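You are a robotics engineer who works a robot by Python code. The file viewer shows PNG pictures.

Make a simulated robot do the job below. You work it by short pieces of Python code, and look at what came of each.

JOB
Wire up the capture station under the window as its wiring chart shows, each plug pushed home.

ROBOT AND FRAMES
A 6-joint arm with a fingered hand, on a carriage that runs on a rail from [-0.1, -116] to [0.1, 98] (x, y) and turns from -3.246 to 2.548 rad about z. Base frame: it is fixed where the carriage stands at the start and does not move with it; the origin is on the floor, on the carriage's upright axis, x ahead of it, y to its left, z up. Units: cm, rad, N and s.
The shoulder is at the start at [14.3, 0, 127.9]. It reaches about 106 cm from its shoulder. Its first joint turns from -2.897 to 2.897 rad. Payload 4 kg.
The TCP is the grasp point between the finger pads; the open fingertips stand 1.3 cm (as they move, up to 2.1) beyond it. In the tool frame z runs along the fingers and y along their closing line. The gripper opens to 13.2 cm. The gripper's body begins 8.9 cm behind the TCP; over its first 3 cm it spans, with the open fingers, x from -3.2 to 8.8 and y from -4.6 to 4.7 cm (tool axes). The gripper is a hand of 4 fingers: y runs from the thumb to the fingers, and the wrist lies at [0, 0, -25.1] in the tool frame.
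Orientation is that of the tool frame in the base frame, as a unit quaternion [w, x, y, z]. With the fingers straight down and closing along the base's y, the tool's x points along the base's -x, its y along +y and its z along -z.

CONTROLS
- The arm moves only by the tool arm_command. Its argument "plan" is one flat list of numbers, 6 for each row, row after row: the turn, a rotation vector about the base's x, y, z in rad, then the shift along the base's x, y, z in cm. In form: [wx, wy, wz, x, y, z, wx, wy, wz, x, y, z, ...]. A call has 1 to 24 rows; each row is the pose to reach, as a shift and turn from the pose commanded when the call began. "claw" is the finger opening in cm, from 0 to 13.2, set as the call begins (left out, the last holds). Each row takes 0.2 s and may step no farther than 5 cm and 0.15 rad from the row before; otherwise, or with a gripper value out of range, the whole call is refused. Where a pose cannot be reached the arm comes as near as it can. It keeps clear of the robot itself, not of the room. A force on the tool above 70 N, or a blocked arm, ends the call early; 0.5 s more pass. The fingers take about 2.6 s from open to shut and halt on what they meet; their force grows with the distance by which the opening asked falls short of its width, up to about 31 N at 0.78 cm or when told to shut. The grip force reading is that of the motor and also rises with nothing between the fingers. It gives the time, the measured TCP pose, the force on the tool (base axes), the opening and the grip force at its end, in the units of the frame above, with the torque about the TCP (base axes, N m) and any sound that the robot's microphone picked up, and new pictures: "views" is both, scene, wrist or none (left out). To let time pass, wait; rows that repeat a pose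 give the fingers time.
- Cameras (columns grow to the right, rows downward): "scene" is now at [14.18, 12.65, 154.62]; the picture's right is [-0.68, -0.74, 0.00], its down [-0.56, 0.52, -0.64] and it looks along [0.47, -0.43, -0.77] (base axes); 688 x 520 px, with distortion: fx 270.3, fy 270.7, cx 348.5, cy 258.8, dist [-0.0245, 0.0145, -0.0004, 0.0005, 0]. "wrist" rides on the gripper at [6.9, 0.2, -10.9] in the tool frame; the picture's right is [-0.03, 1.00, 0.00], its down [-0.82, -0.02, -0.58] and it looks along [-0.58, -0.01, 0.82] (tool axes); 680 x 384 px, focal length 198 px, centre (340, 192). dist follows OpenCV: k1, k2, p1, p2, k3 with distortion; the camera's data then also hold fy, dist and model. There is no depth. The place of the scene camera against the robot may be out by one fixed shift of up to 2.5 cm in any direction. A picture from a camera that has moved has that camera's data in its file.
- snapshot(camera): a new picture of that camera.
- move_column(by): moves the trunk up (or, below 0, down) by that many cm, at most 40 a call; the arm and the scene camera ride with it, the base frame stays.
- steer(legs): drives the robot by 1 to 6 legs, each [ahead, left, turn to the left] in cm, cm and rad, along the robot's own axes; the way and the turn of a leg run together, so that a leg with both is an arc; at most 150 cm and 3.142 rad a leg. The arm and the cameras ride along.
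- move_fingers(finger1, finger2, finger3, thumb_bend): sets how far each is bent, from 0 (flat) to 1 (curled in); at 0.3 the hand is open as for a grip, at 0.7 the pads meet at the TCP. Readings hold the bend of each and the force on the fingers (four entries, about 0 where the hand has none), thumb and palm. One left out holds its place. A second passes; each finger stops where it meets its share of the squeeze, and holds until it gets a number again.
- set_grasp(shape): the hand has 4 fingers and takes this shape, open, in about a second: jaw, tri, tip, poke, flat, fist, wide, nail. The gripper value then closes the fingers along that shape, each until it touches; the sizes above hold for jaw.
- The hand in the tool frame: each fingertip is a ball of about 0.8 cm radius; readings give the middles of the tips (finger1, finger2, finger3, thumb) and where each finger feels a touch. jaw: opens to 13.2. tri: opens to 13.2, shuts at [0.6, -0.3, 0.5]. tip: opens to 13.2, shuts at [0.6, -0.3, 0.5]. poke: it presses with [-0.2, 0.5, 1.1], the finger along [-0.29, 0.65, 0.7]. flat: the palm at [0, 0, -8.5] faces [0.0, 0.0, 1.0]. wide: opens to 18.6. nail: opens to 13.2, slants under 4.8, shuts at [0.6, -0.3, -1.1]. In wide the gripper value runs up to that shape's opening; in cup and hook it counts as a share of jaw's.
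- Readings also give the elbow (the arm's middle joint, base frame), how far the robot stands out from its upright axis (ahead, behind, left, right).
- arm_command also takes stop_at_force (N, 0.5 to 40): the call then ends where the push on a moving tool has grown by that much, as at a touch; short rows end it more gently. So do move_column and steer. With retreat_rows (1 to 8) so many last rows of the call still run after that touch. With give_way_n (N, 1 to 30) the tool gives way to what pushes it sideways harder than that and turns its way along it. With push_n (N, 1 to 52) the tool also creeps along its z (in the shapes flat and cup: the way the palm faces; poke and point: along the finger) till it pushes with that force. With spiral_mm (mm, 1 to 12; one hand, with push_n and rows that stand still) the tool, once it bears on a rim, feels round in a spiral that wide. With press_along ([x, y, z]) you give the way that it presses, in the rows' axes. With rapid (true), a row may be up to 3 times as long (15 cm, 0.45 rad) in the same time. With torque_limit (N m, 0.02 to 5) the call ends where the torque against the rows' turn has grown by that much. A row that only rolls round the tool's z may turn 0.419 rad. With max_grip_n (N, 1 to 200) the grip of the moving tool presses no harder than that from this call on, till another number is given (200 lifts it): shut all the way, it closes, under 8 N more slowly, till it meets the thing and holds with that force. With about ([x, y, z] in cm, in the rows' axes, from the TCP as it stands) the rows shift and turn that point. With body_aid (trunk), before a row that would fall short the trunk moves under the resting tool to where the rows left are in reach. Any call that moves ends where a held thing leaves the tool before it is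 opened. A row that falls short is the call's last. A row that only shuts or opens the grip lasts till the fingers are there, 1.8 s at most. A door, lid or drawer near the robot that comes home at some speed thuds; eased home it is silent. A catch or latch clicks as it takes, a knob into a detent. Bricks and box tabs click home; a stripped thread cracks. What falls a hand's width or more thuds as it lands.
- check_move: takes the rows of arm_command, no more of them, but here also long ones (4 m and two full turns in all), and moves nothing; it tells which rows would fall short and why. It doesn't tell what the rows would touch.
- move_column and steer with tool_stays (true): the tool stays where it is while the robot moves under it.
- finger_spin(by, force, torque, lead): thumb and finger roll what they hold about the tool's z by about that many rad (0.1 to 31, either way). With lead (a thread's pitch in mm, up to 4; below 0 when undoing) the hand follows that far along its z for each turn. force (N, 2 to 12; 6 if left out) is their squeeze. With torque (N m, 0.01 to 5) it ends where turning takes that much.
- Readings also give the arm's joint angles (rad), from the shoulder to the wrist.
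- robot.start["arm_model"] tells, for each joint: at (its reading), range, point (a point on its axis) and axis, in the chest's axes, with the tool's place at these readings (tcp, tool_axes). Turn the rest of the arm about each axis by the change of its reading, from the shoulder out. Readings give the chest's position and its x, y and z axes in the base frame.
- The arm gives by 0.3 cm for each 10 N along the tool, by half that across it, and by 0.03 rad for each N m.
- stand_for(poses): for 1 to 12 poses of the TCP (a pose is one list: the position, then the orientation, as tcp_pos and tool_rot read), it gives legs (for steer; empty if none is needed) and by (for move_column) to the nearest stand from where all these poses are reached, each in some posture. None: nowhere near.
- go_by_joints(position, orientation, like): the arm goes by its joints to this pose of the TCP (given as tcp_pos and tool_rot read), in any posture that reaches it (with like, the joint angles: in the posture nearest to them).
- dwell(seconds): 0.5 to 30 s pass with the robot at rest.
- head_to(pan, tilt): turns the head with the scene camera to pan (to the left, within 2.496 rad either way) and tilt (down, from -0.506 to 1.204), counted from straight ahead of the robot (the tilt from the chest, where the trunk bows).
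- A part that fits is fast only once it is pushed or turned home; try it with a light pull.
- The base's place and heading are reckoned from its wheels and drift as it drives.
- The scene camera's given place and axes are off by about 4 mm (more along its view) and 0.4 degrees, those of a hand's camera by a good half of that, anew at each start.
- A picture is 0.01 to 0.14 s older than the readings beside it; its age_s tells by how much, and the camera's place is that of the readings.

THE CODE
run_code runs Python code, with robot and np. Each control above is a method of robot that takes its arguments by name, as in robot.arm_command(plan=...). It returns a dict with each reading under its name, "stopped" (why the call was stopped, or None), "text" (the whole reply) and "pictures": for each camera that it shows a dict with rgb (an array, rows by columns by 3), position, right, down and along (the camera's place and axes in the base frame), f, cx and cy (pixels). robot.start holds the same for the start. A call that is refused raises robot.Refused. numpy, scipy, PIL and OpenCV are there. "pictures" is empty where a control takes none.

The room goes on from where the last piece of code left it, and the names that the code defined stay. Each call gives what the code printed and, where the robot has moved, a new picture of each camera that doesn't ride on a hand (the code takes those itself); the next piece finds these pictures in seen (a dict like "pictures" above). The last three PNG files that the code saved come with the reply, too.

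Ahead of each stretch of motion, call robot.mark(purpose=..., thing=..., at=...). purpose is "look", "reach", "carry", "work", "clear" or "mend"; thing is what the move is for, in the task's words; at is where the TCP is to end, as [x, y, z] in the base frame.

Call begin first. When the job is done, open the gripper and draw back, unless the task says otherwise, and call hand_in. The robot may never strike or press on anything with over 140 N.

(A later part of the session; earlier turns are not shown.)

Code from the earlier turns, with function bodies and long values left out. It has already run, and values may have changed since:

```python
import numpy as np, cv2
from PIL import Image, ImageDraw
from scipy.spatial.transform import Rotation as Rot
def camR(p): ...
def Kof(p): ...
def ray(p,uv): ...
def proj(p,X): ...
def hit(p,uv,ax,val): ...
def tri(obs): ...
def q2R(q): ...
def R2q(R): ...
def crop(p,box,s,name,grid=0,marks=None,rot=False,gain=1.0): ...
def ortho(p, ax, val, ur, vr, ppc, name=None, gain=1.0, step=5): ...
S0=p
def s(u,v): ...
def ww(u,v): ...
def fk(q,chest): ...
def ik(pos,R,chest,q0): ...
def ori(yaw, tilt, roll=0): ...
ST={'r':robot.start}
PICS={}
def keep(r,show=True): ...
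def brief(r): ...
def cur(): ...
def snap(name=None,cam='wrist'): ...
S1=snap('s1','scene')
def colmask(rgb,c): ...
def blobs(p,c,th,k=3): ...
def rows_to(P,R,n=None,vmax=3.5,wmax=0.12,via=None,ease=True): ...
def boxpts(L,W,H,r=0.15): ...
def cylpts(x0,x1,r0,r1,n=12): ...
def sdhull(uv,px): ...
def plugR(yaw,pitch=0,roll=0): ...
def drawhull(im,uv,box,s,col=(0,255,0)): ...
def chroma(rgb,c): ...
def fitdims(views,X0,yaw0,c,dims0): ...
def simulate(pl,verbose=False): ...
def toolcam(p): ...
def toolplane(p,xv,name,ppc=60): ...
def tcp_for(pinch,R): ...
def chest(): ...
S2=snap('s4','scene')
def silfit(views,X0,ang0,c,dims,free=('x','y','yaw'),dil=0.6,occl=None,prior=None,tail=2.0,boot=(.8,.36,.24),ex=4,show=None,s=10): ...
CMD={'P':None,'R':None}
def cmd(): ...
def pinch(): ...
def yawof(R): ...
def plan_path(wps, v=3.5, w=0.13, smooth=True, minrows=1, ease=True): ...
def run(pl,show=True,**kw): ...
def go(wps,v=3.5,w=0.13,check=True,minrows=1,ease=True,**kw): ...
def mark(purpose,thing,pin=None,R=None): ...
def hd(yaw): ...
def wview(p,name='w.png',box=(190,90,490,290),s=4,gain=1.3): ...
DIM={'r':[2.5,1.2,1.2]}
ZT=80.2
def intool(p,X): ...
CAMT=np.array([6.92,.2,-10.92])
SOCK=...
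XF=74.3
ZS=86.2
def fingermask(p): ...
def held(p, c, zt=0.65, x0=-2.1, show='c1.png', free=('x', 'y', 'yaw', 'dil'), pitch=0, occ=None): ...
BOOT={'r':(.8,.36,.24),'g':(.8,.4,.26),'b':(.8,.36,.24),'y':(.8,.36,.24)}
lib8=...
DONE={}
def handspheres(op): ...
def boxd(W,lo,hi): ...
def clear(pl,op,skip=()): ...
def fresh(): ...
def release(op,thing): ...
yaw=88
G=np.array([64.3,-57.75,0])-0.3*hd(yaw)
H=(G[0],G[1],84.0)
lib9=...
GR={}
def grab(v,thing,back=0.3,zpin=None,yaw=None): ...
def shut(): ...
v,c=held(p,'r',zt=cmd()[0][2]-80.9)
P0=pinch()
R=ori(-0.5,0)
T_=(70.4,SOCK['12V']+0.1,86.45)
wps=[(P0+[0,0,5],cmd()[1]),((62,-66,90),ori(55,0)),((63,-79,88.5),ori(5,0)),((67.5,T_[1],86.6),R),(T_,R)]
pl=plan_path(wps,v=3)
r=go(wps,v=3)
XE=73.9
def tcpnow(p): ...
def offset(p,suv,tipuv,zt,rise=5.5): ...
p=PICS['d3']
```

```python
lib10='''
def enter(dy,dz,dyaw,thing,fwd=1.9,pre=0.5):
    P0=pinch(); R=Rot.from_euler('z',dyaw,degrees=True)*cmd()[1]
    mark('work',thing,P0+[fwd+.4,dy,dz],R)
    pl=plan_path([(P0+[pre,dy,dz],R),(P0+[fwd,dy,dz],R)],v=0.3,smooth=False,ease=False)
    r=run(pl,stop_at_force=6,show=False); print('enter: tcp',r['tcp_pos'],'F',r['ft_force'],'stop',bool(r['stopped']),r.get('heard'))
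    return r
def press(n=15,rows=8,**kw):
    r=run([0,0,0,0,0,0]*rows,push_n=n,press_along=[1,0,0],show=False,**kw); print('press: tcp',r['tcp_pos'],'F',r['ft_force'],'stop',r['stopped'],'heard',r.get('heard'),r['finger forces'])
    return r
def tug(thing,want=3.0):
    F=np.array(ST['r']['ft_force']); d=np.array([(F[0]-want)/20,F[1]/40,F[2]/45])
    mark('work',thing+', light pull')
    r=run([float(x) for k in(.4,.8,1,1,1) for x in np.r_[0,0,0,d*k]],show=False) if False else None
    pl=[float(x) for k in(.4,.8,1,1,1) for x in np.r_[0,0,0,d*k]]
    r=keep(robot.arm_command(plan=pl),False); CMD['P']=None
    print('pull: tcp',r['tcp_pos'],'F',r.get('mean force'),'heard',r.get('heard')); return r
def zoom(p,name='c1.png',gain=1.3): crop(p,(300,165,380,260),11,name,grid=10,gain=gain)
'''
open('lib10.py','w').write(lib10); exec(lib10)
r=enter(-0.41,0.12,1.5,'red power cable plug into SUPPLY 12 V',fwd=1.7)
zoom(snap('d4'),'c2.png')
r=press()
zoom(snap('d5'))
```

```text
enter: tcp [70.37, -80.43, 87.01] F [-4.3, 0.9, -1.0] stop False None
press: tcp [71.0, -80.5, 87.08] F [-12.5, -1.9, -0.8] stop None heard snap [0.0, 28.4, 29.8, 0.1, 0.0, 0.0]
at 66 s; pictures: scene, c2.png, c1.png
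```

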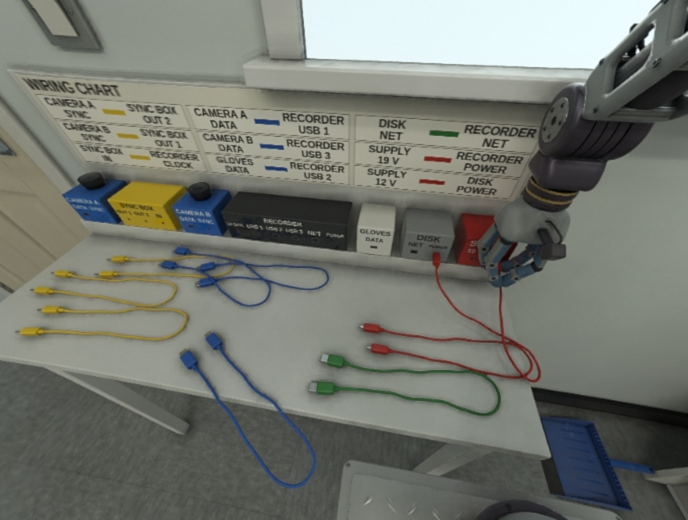

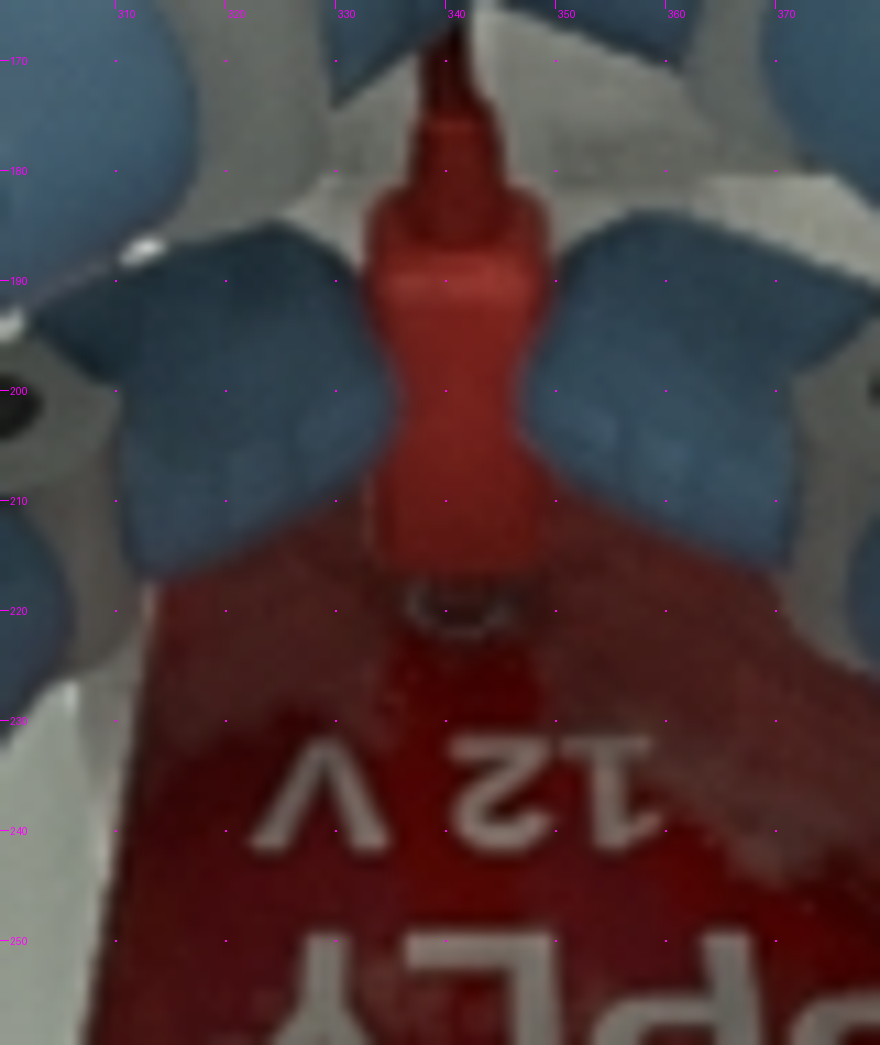

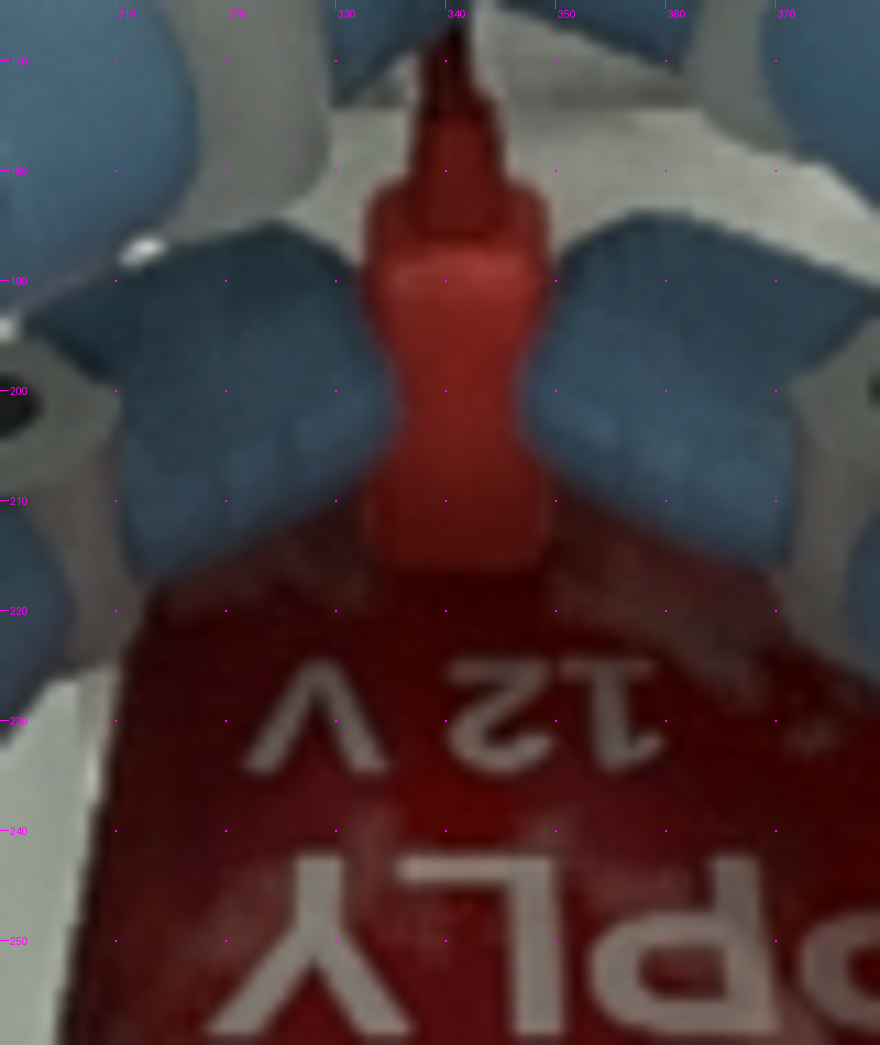

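```python
r=tug('red power cable plug'); zoom(snap('d6'),'c2.png')
assert r['mean force'][0]>1.2
DONE['12V']=1; SOCK['12V']=-80.4; SOCK['19V']=-76.35
release(2.1,'red power cable plug')
lib11='''
def hover(C,yaw,thing,via,z=84.0,op=2.2,back=0.3,claw=None,up=(-0.8,0,2.6),dry=False,v=3.5):
    P0=pinch(); R=ori(yaw,0); G=np.array([C[0],C[1],0])-back*hd(yaw); H=(G[0],G[1],z)
    wps=([(P0+up,cmd()[1])] if up is not None else [])+[(a,ori(b,0)) for a,b in via]+[((G[0],G[1],z+3.5),R),(H,R)]
    pl=plan_path(wps,v=v); print('rows',len(pl)//6,clear(pl,op),simulate(pl))
    if dry: return
    mark('reach',thing,H,R)
    return go(wps,v=v,**({} if claw is None else {'claw':claw}))
def look(name,C,yaw,c,**kw):
    p=snap(name); wview(p)
    v,cost=silfit([p],[C[0],C[1],ZT+DIM[c][2]/2],[yaw,0,0],c,DIM[c],free=kw.pop('free',('x','y','yaw','dil')),tail=0.5,show='c1.png',occl=[fingermask(p)],dil=0.1,boot=BOOT[c],**kw)
    print('plug',v.round(2),round(cost,1)); return v
def carry(key,via,thing,lift=5,z=None,x=70.4,yaw=0.0,v=3,dry=False,op=1.2,rise=5.5):
    P0=pinch(); R=ori(yaw,0); z=GR['z']+rise-0.6 if z is None else z; T_=(x,SOCK[key],z)
    wps=[(P0+[0,0,lift],cmd()[1])]+[(a,ori(b,0)) for a,b in via]+[((x-3,T_[1],z+.15),R),(T_,R)]
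    pl=plan_path(wps,v=v); print('rows',len(pl)//6,clear(pl,op),simulate(pl))
    if dry: return
    mark('carry',thing,T_,R)
    r=go(wps,v=v); print(r['finger forces']); return r
'''
open('lib11.py','w').write(lib11); exec(lib11)
r=hover((59.9,-58.9),89,'second red power cable plug',[((66,-76,90),20),((61,-63,90),70)])
v=look('e1',(59.9,-58.9),89,'r')
```

```text
pull: tcp [70.9, -80.5, 86.94] F [8.2, -0.03, -2.48] heard None
released 2.11 [-0.8, 0.4, -0.4] None
rows 15 {'dev': 0.94, 'sill': -0.05, '12V': 0.24} {'maxstep': np.float64(0.08), 'err': np.float64(0.0), 'margin': np.float64(0.14), 'minj6': np.float64(0.59), 'qend': array([-0.57,  0.13,  0.  ,  2.42,  0.  ,  0.59, -2.56])}
t 71.7 stop None tcp [59.71, -61.33, 84.56] F [-0.1, 0.0, -0.5] T [-0.03, -0.01, -0.01] w 2.09 gf 0.1 q [-0.553, 0.124, 0.0, 2.428, 0.007, 0.588, -2.571]
    {"joints allow a turn about the tool's z of": [5.585, -0.349]}
plug [ 59.66 -58.97  80.8   89.17   0.     0.     2.5    1.2    1.2    0.12] 3.1
at 72 s; pictures: scene, c2.png, w.png, c1.png
```

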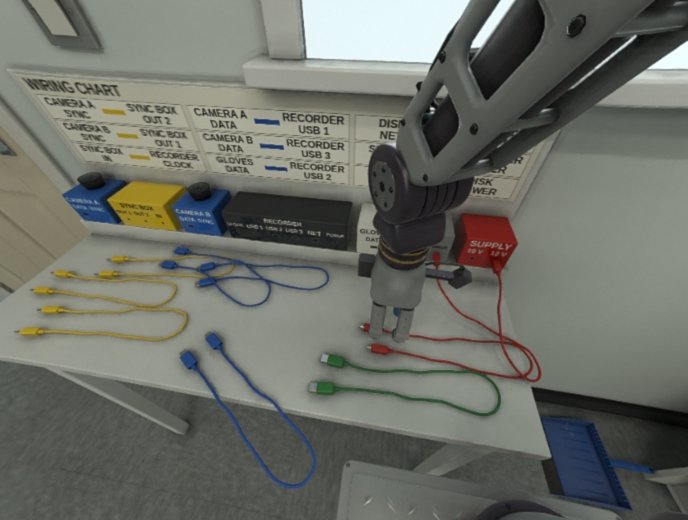

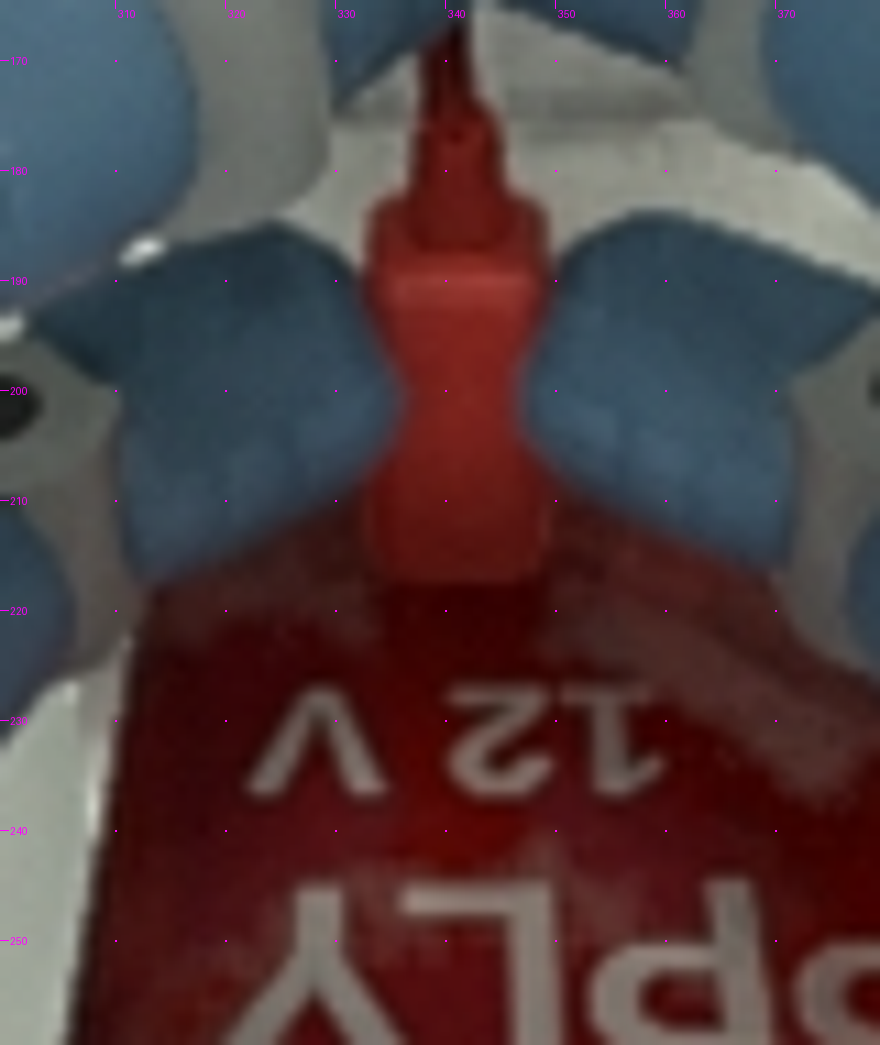

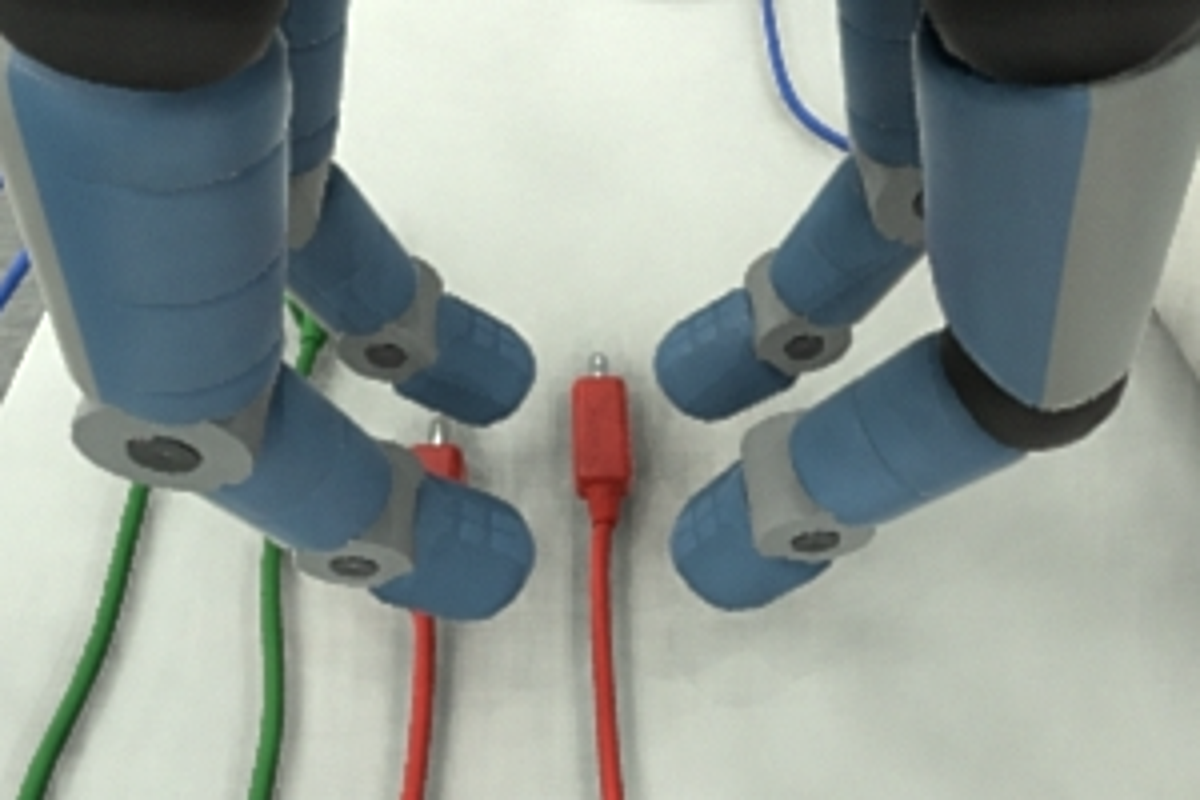

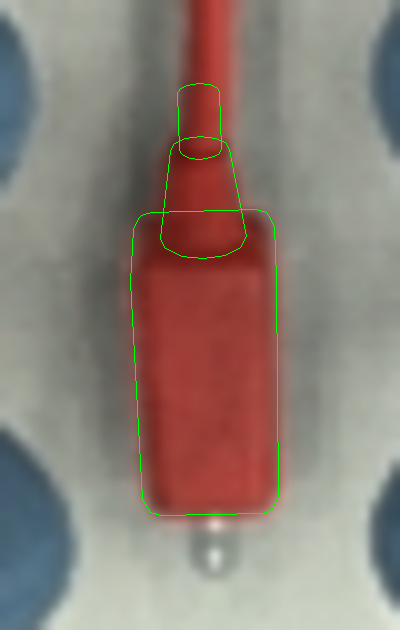

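```python
def tug(thing,want=2.5,k=27):
    F=np.array(ST['r']['ft_force']); d=np.array([(F[0]-want)/k,F[1]/45,F[2]/45])
    mark('work',thing+', light pull')
    r=keep(robot.arm_command(plan=[float(x) for a in(.4,.8,1,1,1) for x in np.r_[0,0,0,d*a]]),False); CMD['P']=None
    f=r['mean force'][0]
    if f<1.2 and cur()[0][0]>0:
        k2=max((f-F[0])/-d[0],15); e=-min((want-f)/k2,.3)
        r=keep(robot.arm_command(plan=[0,0,0,e,0,0]*4),False)
    print('pull: tcp',r['tcp_pos'],'F',f,r.get('mean force'),'heard',r.get('heard')); return r
r=grab(v,'second red power cable plug')
assert abs(r['tcp_pos'][2]-81.55)<0.3
r=shut(); assert min(r['finger forces'][1:3])>10
snap('e2')
SOCK['rpow']=-50.2
r=carry('rpow',[((61,-55,88),60),((64.5,-50.5,87.2),10)],'second red power cable plug to RECORDER POWER')
p=snap('e3'); wview(p); zoom(p,'c2.png',2.0)
v,c=held(p,'r',zt=GR['z']-80.9); print(v.round(2),intool(p,v[:3]).round(2),v[3]-yawof(p['R']))
```

```text
down: tcp [59.56, -61.16, 81.47] F [-0.2, 0.3, 1.1] stop False [None, None, None, [2.37, -2.11, 1.56]]
shut: tcp [ 59.53 -61.18  81.51] F [-0.1, -0.4, 1.2] forces [0.1, 0.4, 0.5, 0.1, 1.9, 0.0] touch [None, [-1.84, 0.76, 0.54], [-1.73, -0.68, 0.53], [2.25, -0.8, 1.39]] tips [[-1.77, 1.41, 0.5], [-1.8, -1.38, 0.61]]
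Traceback (most recent call last):
  File "code33", line 12, in <module>
    r=shut(); assert min(r['finger forces'][1:3])>10
                     ^^^^^^^^^^^^^^^^^^^^^^^^^^^^^^^
AssertionError
at 75 s; pictures: scene
```

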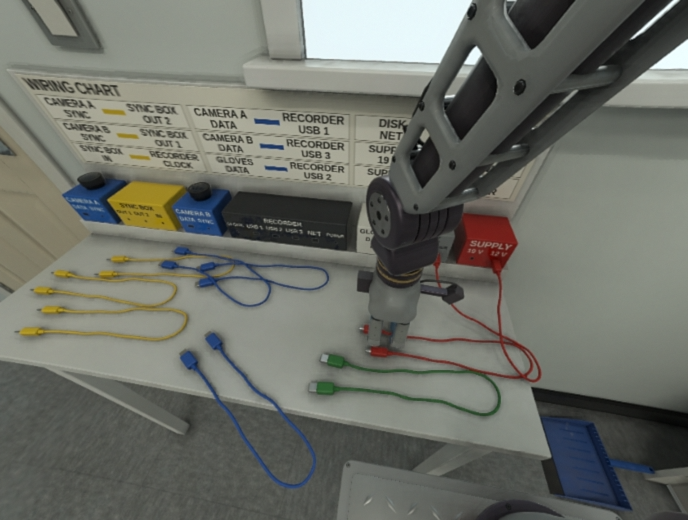

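```python
r=run([0,0,0,0,0,0]*2,claw=0); print(r['finger forces'],r['fingertips'],r.get('touch'))
p=snap('e2'); wview(p)
```

```text
t 75.5 stop None tcp [59.57, -61.19, 81.6] F [0.3, 0.2, 3.2] T [-0.09, 0.0, 0.01] w 0.02 gf 31.1 q [-0.559, 0.197, 0.0, 2.457, 0.002, 0.487, -2.56]
    {'mean force': [-0.05, -0.19, 3.14], 'touch': [None, [-1.8, 0.56, 0.37], [-1.89, -0.75, 0.35], None], "joints allow a turn about the tool's z of": [5.585, -0.349]}
[0.0, 28.0, 28.5, 0.1, 0.0, 0.0] [[1.81, 0.6, 0.54], [-1.83, 1.12, 0.46], [-1.82, -1.18, 0.51], [1.8, -0.23, 0.6]] [None, [-1.8, 0.56, 0.37], [-1.89, -0.75, 0.35], None]
at 76 s; pictures: scene, w.png
```

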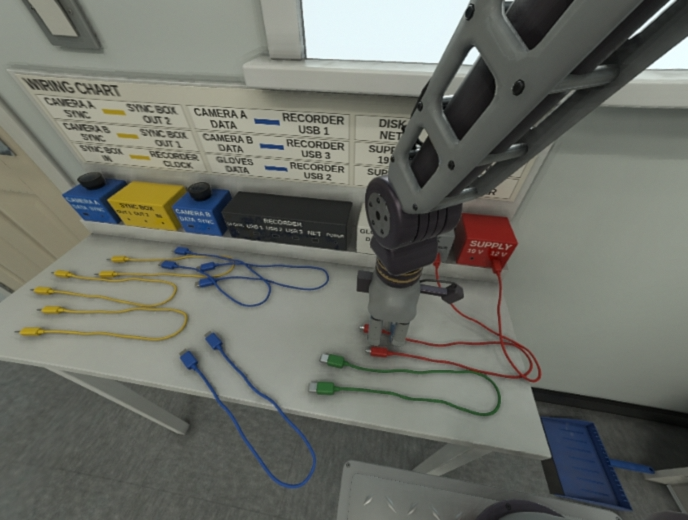

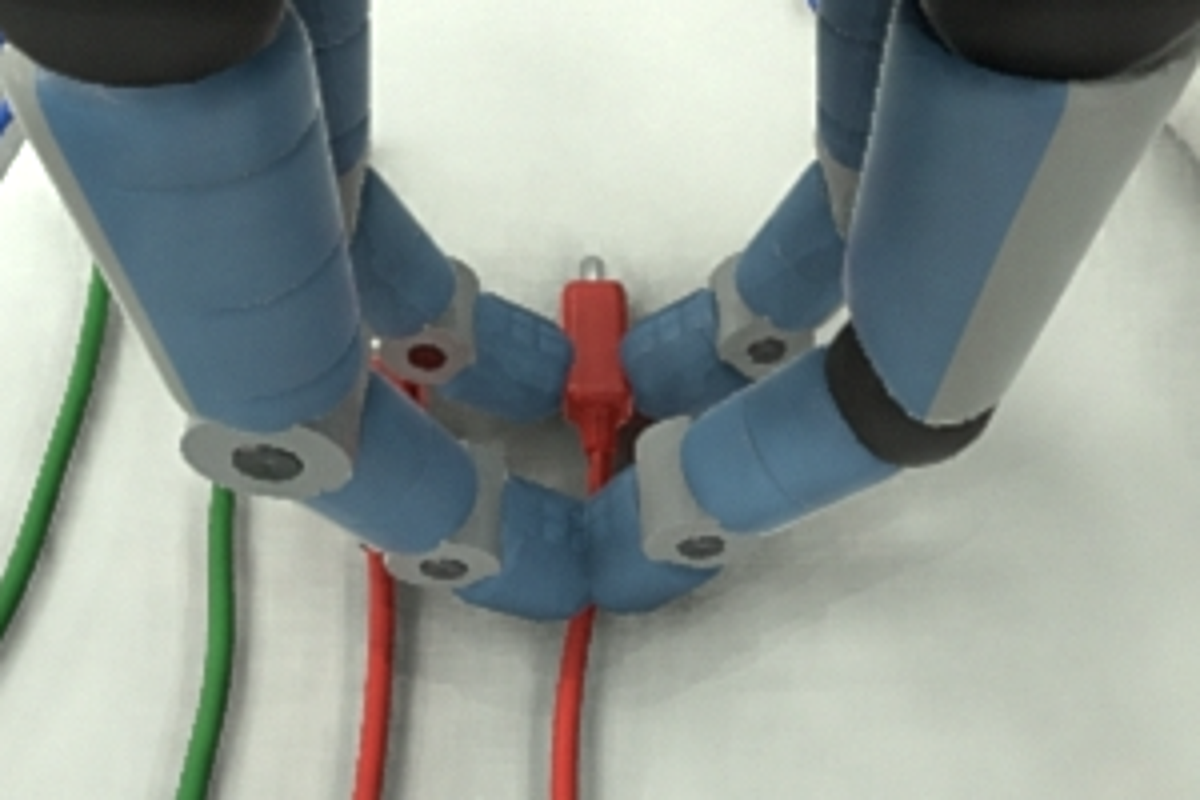

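```python
def shut():
    r=run([0,0,0,0,0,0.03]*3,claw=0,show=False)
    if min(r['finger forces'][1:3])<10: r=run([0,0,0,0,0,0]*2,claw=0,show=False)
    fresh()
    print('shut: tcp',cmd()[0].round(2),'F',r['ft_force'],'forces',r['finger forces'],'touch',r.get('touch'),'tips',r['fingertips'][1:3]); GR['z']=cmd()[0][2]
    return r
fresh(); GR['z']=cmd()[0][2]; print(GR)
SOCK['rpow']=-50.2
r=carry('rpow',[((61,-55,88),60),((64.5,-50.5,87.2),10)],'second red power cable plug to RECORDER POWER')
p=snap('e3'); wview(p); zoom(p,'c2.png',2.0)
v,c=held(p,'r',zt=GR['z']-80.9); print(v.round(2),intool(p,v[:3]).round(2),v[3]-yawof(p['R']))
```

```text
{'z': np.float64(81.53500000000001)}
rows 15 {} {'maxstep': np.float64(0.16), 'err': np.float64(0.0), 'margin': np.float64(0.12), 'minj6': np.float64(0.54), 'qend': array([-0.66,  0.33,  0.  ,  2.02, -0.  ,  0.78, -0.91])}
t 83.1 stop None tcp [68.6, -50.16, 86.87] F [0.4, 0.5, -0.4] T [0.0, -0.02, 0.0] w 0.02 gf 31.2 q [-0.653, 0.335, 0.0, 2.026, -0.002, 0.778, -0.911]
    {'touch': [None, [-1.8, 0.57, 0.41], [-1.76, -0.73, 0.44], None], "joints allow a turn about the tool's z of": [3.84, -2.094]}
[0.1, 28.2, 28.1, 0.0, 0.1, 0.0]
[ 70.69 -50.32  86.34   0.2    0.     0.     2.5    1.2    1.2    0.05] [-2.17  0.    0.64] -0.032584493799919734
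at 83 s; pictures: scene, w.png, c2.png, c1.png
```

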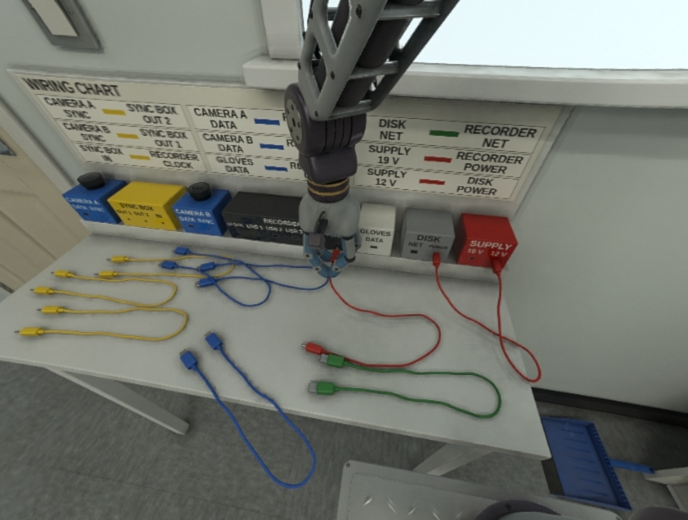

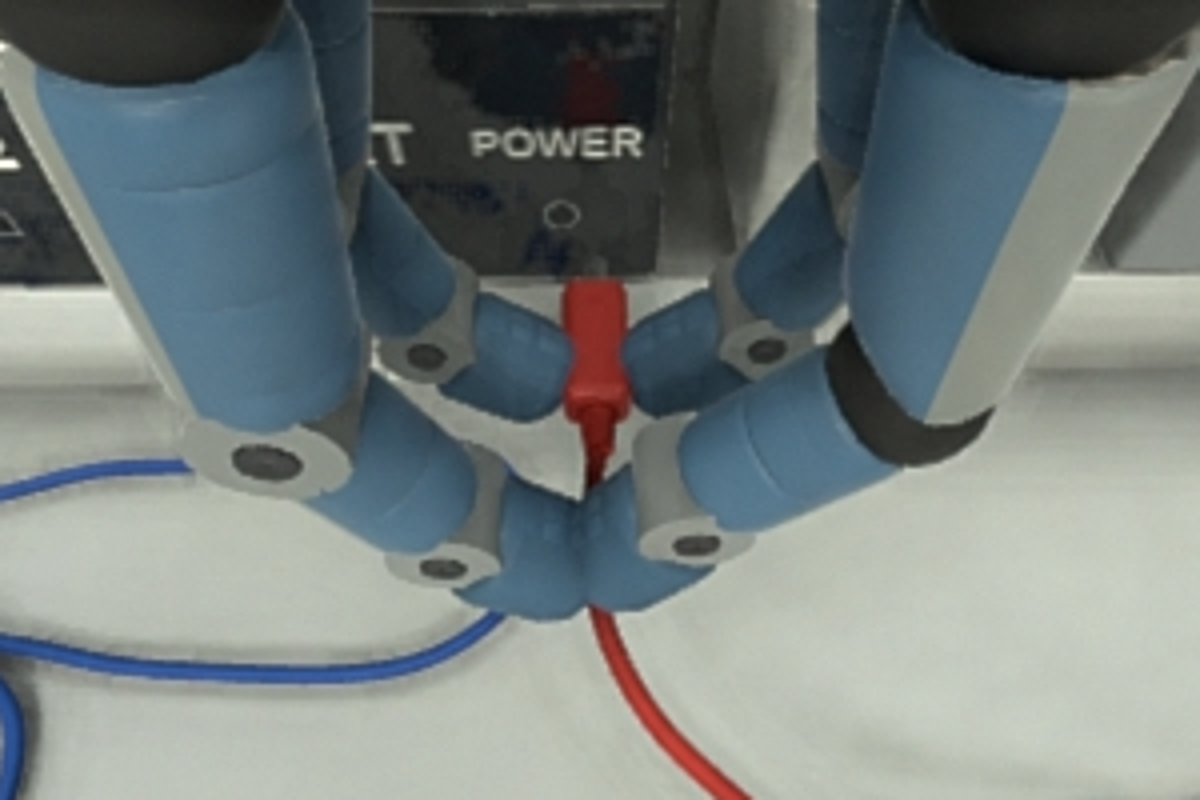

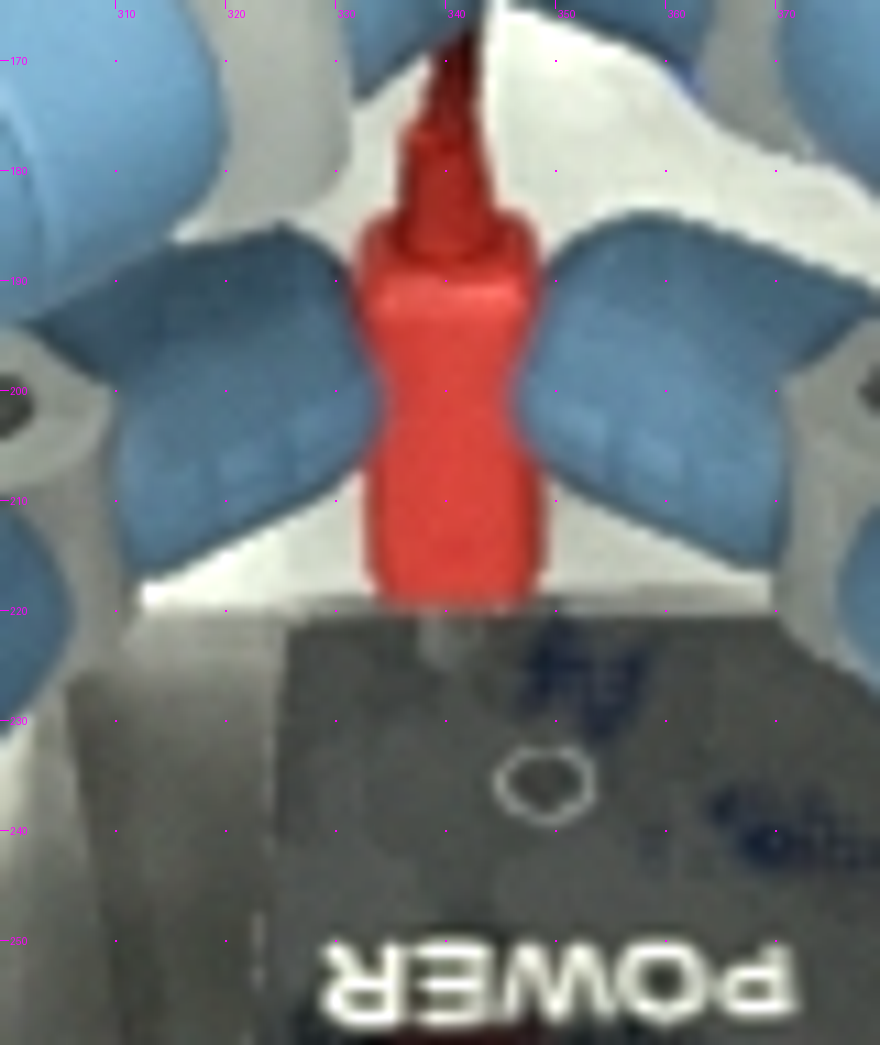

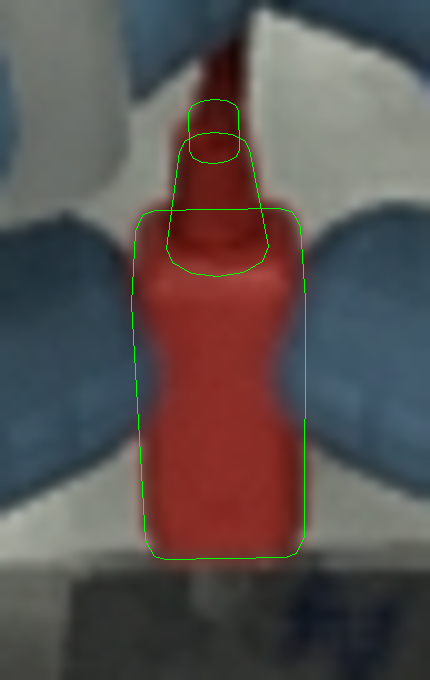

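```python
dy,dzv,dzk=offset(p,(349.1,235.8),(341.1,223),0.64)
r=enter(dy,(dzv+dzk)/2,-0.2,'second red power cable plug into RECORDER POWER',fwd=1.6,pre=0.7)
zoom(snap('e4'),'c2.png',2)
r=press()
zoom(snap('e5'),gain=2)
```

```text
socket [ 73.9  -49.69  86.72] tip [ 72.83 -50.33  86.32] dy 0.63 dz vis 0.4 dz kin 0.11
enter: tcp [69.96, -49.64, 87.18] F [-5.1, -0.4, -0.1] stop False None
press: tcp [69.96, -49.65, 87.06] F [-15.4, -1.1, 1.1] stop None heard None [0.0, 28.0, 28.8, 0.0, 0.0, 0.1]
at 87 s; pictures: scene, c2.png, c1.png
```

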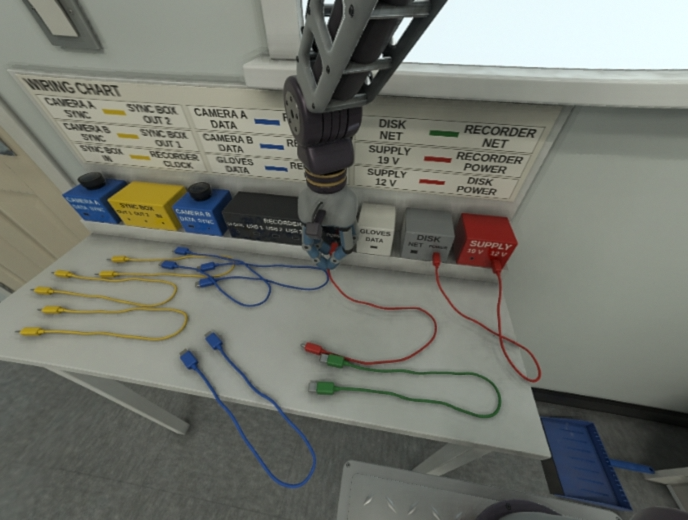

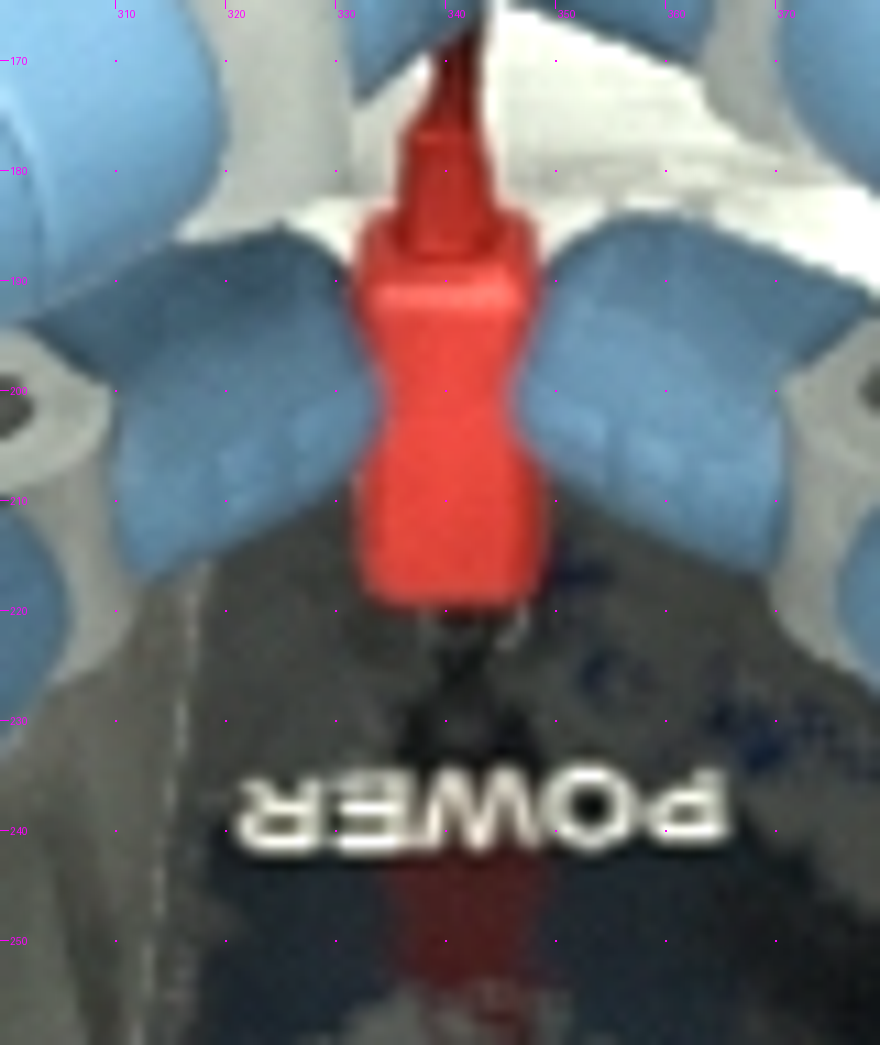

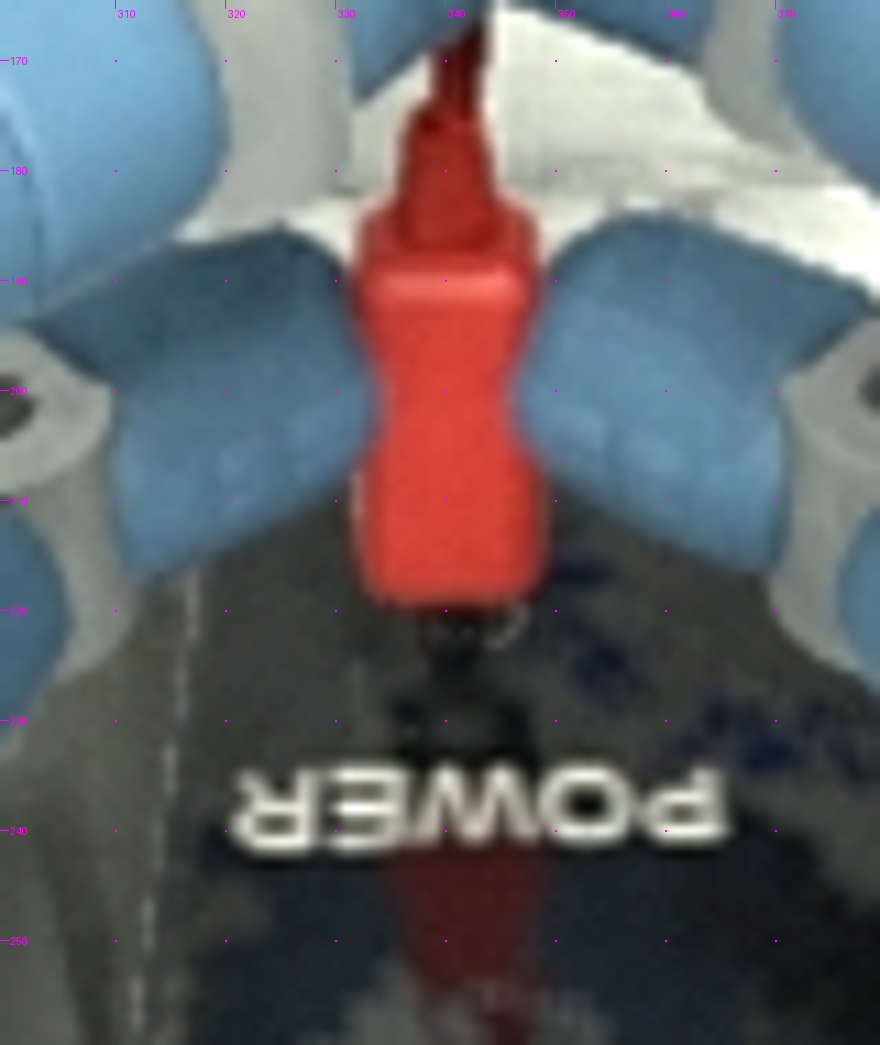

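```python
for n,zt in(('c3',.65),('c5',.65),('c6',.65),('c9',.65),('d2',.58),('e2',.64),('e3',.64),('e4',.64),('e5',.64)):
    p=PICS[n]; R=p['R']; X0=np.array(p['position'])+R.apply(np.array([-2.1,-0.1,zt])-CAMT)
    v,c=silfit([p],X0,[yawof(R),0,0],'r',DIM['r'],free=('x','y','yaw','pitch','roll','dil'),occl=[fingermask(p)],tail=0.0,dil=0.1,show='c1.png' if n=='e3' else None)
    print(n,v[3:6].round(1),v[9].round(2),intool(p,v[:3]).round(2),round(c,1))
ims=[crop(PICS[n],(322,170,360,230),9,None,gain=1.6) for n in('c3','c5','d2','d3','e2','e3')]
o=Image.new('RGB',(sum(i.width for i in ims),ims[0].height))
for k,i in enumerate(ims): o.paste(i,(k*ims[0].width,0))
o.save('c2.png')
```

```text
c3 [88.8 23.5 -3.7] -0.35 [-1.99 -0.1   0.65] 7.8
c5 [ 2.5 17.7  3.6] -0.88 [-2.18 -0.13  0.65] 6.1
c6 [ 0.3 20.2  3.2] -0.52 [-2.2  -0.14  0.65] 5.4
c9 [ 0.6 20.5  4.7] -0.62 [-2.2  -0.16  0.65] 5.5
d2 [85.  22.8 -2. ] -0.16 [-1.8   0.04  0.58] 7.5
e2 [90.3 22.3 -4.1] 0.2 [-1.98 -0.02  0.64] 8.2
e3 [ 1.  19.2  2. ] -0.31 [-2.13  0.01  0.64] 5.1
e4 [ 0.  19.4  5.8] 0.03 [-2.18  0.02  0.64] 4.8
e5 [-0.5 21.9 -0.3] 0.07 [-2.08 -0.    0.64] 5.2
at 87 s; pictures: c1.png
```

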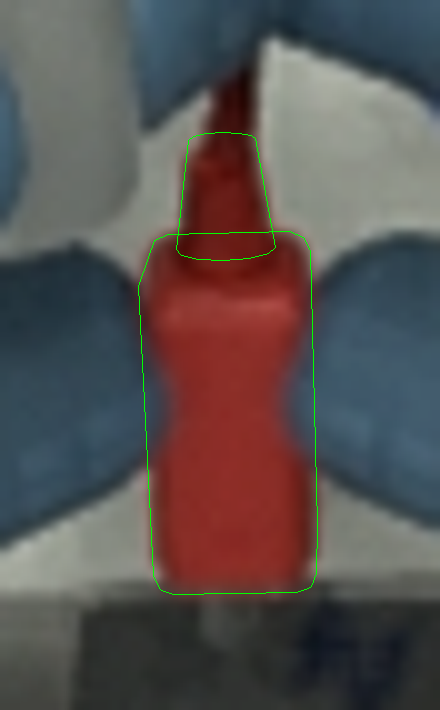

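View /workdir/runs/start0/c2.png

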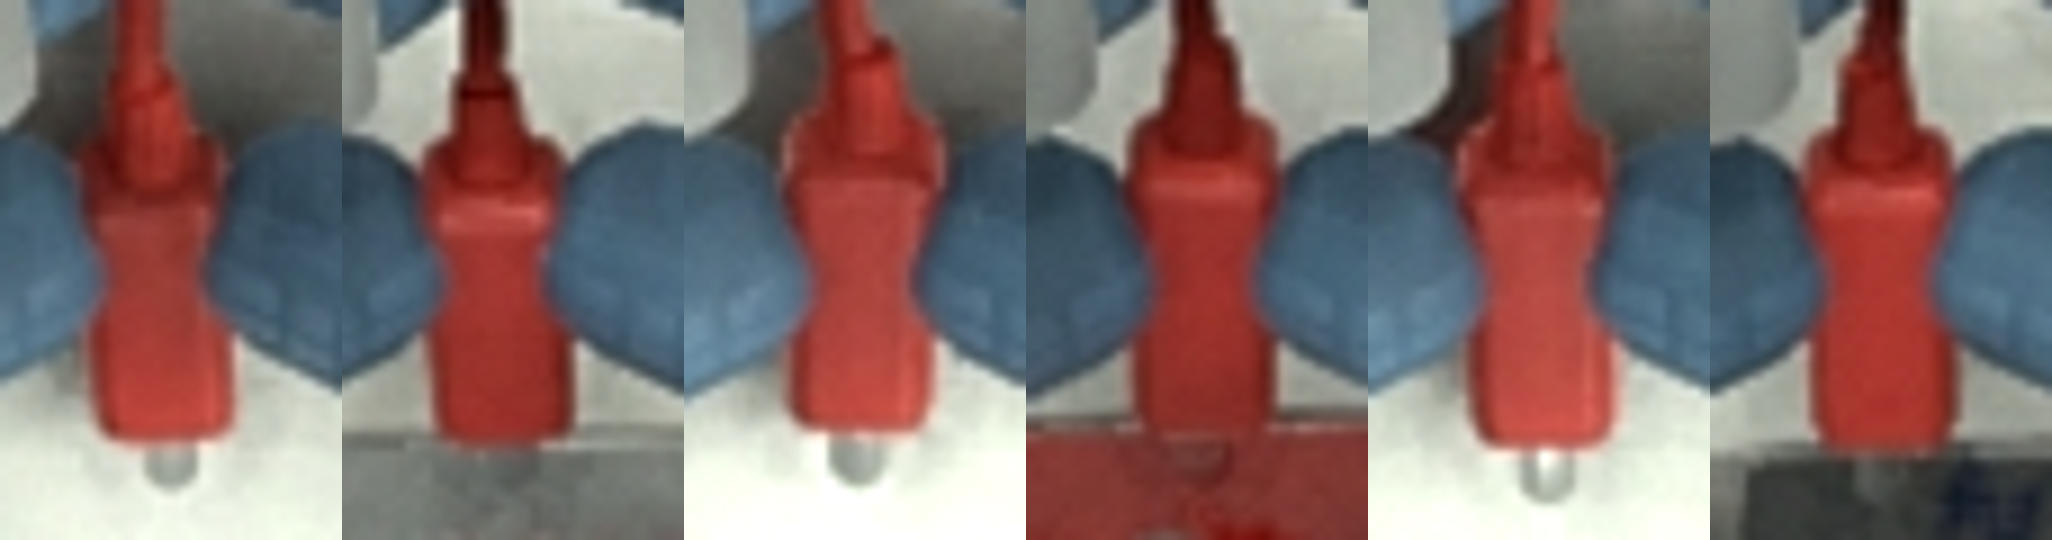

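```python
mark('mend','second red power cable plug into RECORDER POWER',pinch()+[0.9,0.1,-0.25])
r=keep(robot.arm_command(plan=[0,0,0,-0.4,0,0, 0,0,0,-0.7,0.04,-0.1, 0,0,0,-0.7,0.1,-0.25])); CMD['P']=None
zoom(snap('e6'),'c2.png',2)
r=press(spiral_mm=2,rows=4); print(r['text'])
zoom(snap('e7'),gain=2)
```

```text
t 88.5 stop None tcp [69.82, -49.64, 86.82] F [-0.1, -0.1, -0.5] T [0.03, 0.01, 0.03] w 0.02 gf 31.2 q [-0.648, 0.363, 0.0, 1.981, -0.003, 0.796, -0.906]
    {'touch': [None, [-1.69, 0.54, 0.4], [-1.78, -0.66, 0.36], None], "joints allow a turn about the tool's z of": [3.84, -2.094]}
press: tcp [70.98, -49.57, 87.05] F [-4.1, -0.3, -1.3] stop stopped in row 4: it sank and bears again, or is held from two sides; the commanded pose is now the measured one heard snap [0.1, 28.9, 28.3, 0.0, 0.0, 0.0]
time_s: 92.6
tcp_pos: [70.98, -49.57, 87.05]
tool_rot: [-0.023, 0.008, 1.0, 0.0]
ft_force: [-4.1, -0.3, -1.3]
mean force: [-5.07, -0.67, -0.58]
ft_torque: [-0.02, 0.04, 0.04]
gripper_width: 0.02
gripper_force: 31.2
shape: tip
bend: [0.71, 0.69, 0.69, 0.7]
finger forces: [0.1, 28.9, 28.3, 0.0, 0.0, 0.0]
fingertips: [[1.81, 0.6, 0.54], [-1.83, 1.12, 0.46], [-1.82, -1.18, 0.51], [1.8, -0.07, 0.38]]
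touch: [-, [-1.83, 0.59, 0.42], [-1.82, -0.71, 0.39], -]
joint angles: [-0.62, 0.396, 0.0, 1.923, 0.037, 0.859, -0.953]
elbow: [47.68, -67.26, 134.53]
joints allow a turn about the tool's z of: [3.84, -1.92]
the tool went since the first touch: [0.65, -0.02, 0.2]
trunk travel left (down, up): [-28.7, 34.2]
robot x, y, heading: [-0.12, -79.3, 0.011]
stands out: [78.8, 30.0, 200.6, 59.7]
chest position: [31.4, -79.11, 97.27]
chest axes: [[1.0, 0.0091, 0.0001], [-0.0091, 1.0, 0.0], [-0.0001, 0.0, 1.0]]
head pan, tilt: [0.148, 0.798]
heard: snap
stopped in row 4: it sank and bears again, or is held from two sides; the commanded pose is now the measured one
at 93 s; pictures: scene, c2.png, c1.png
```

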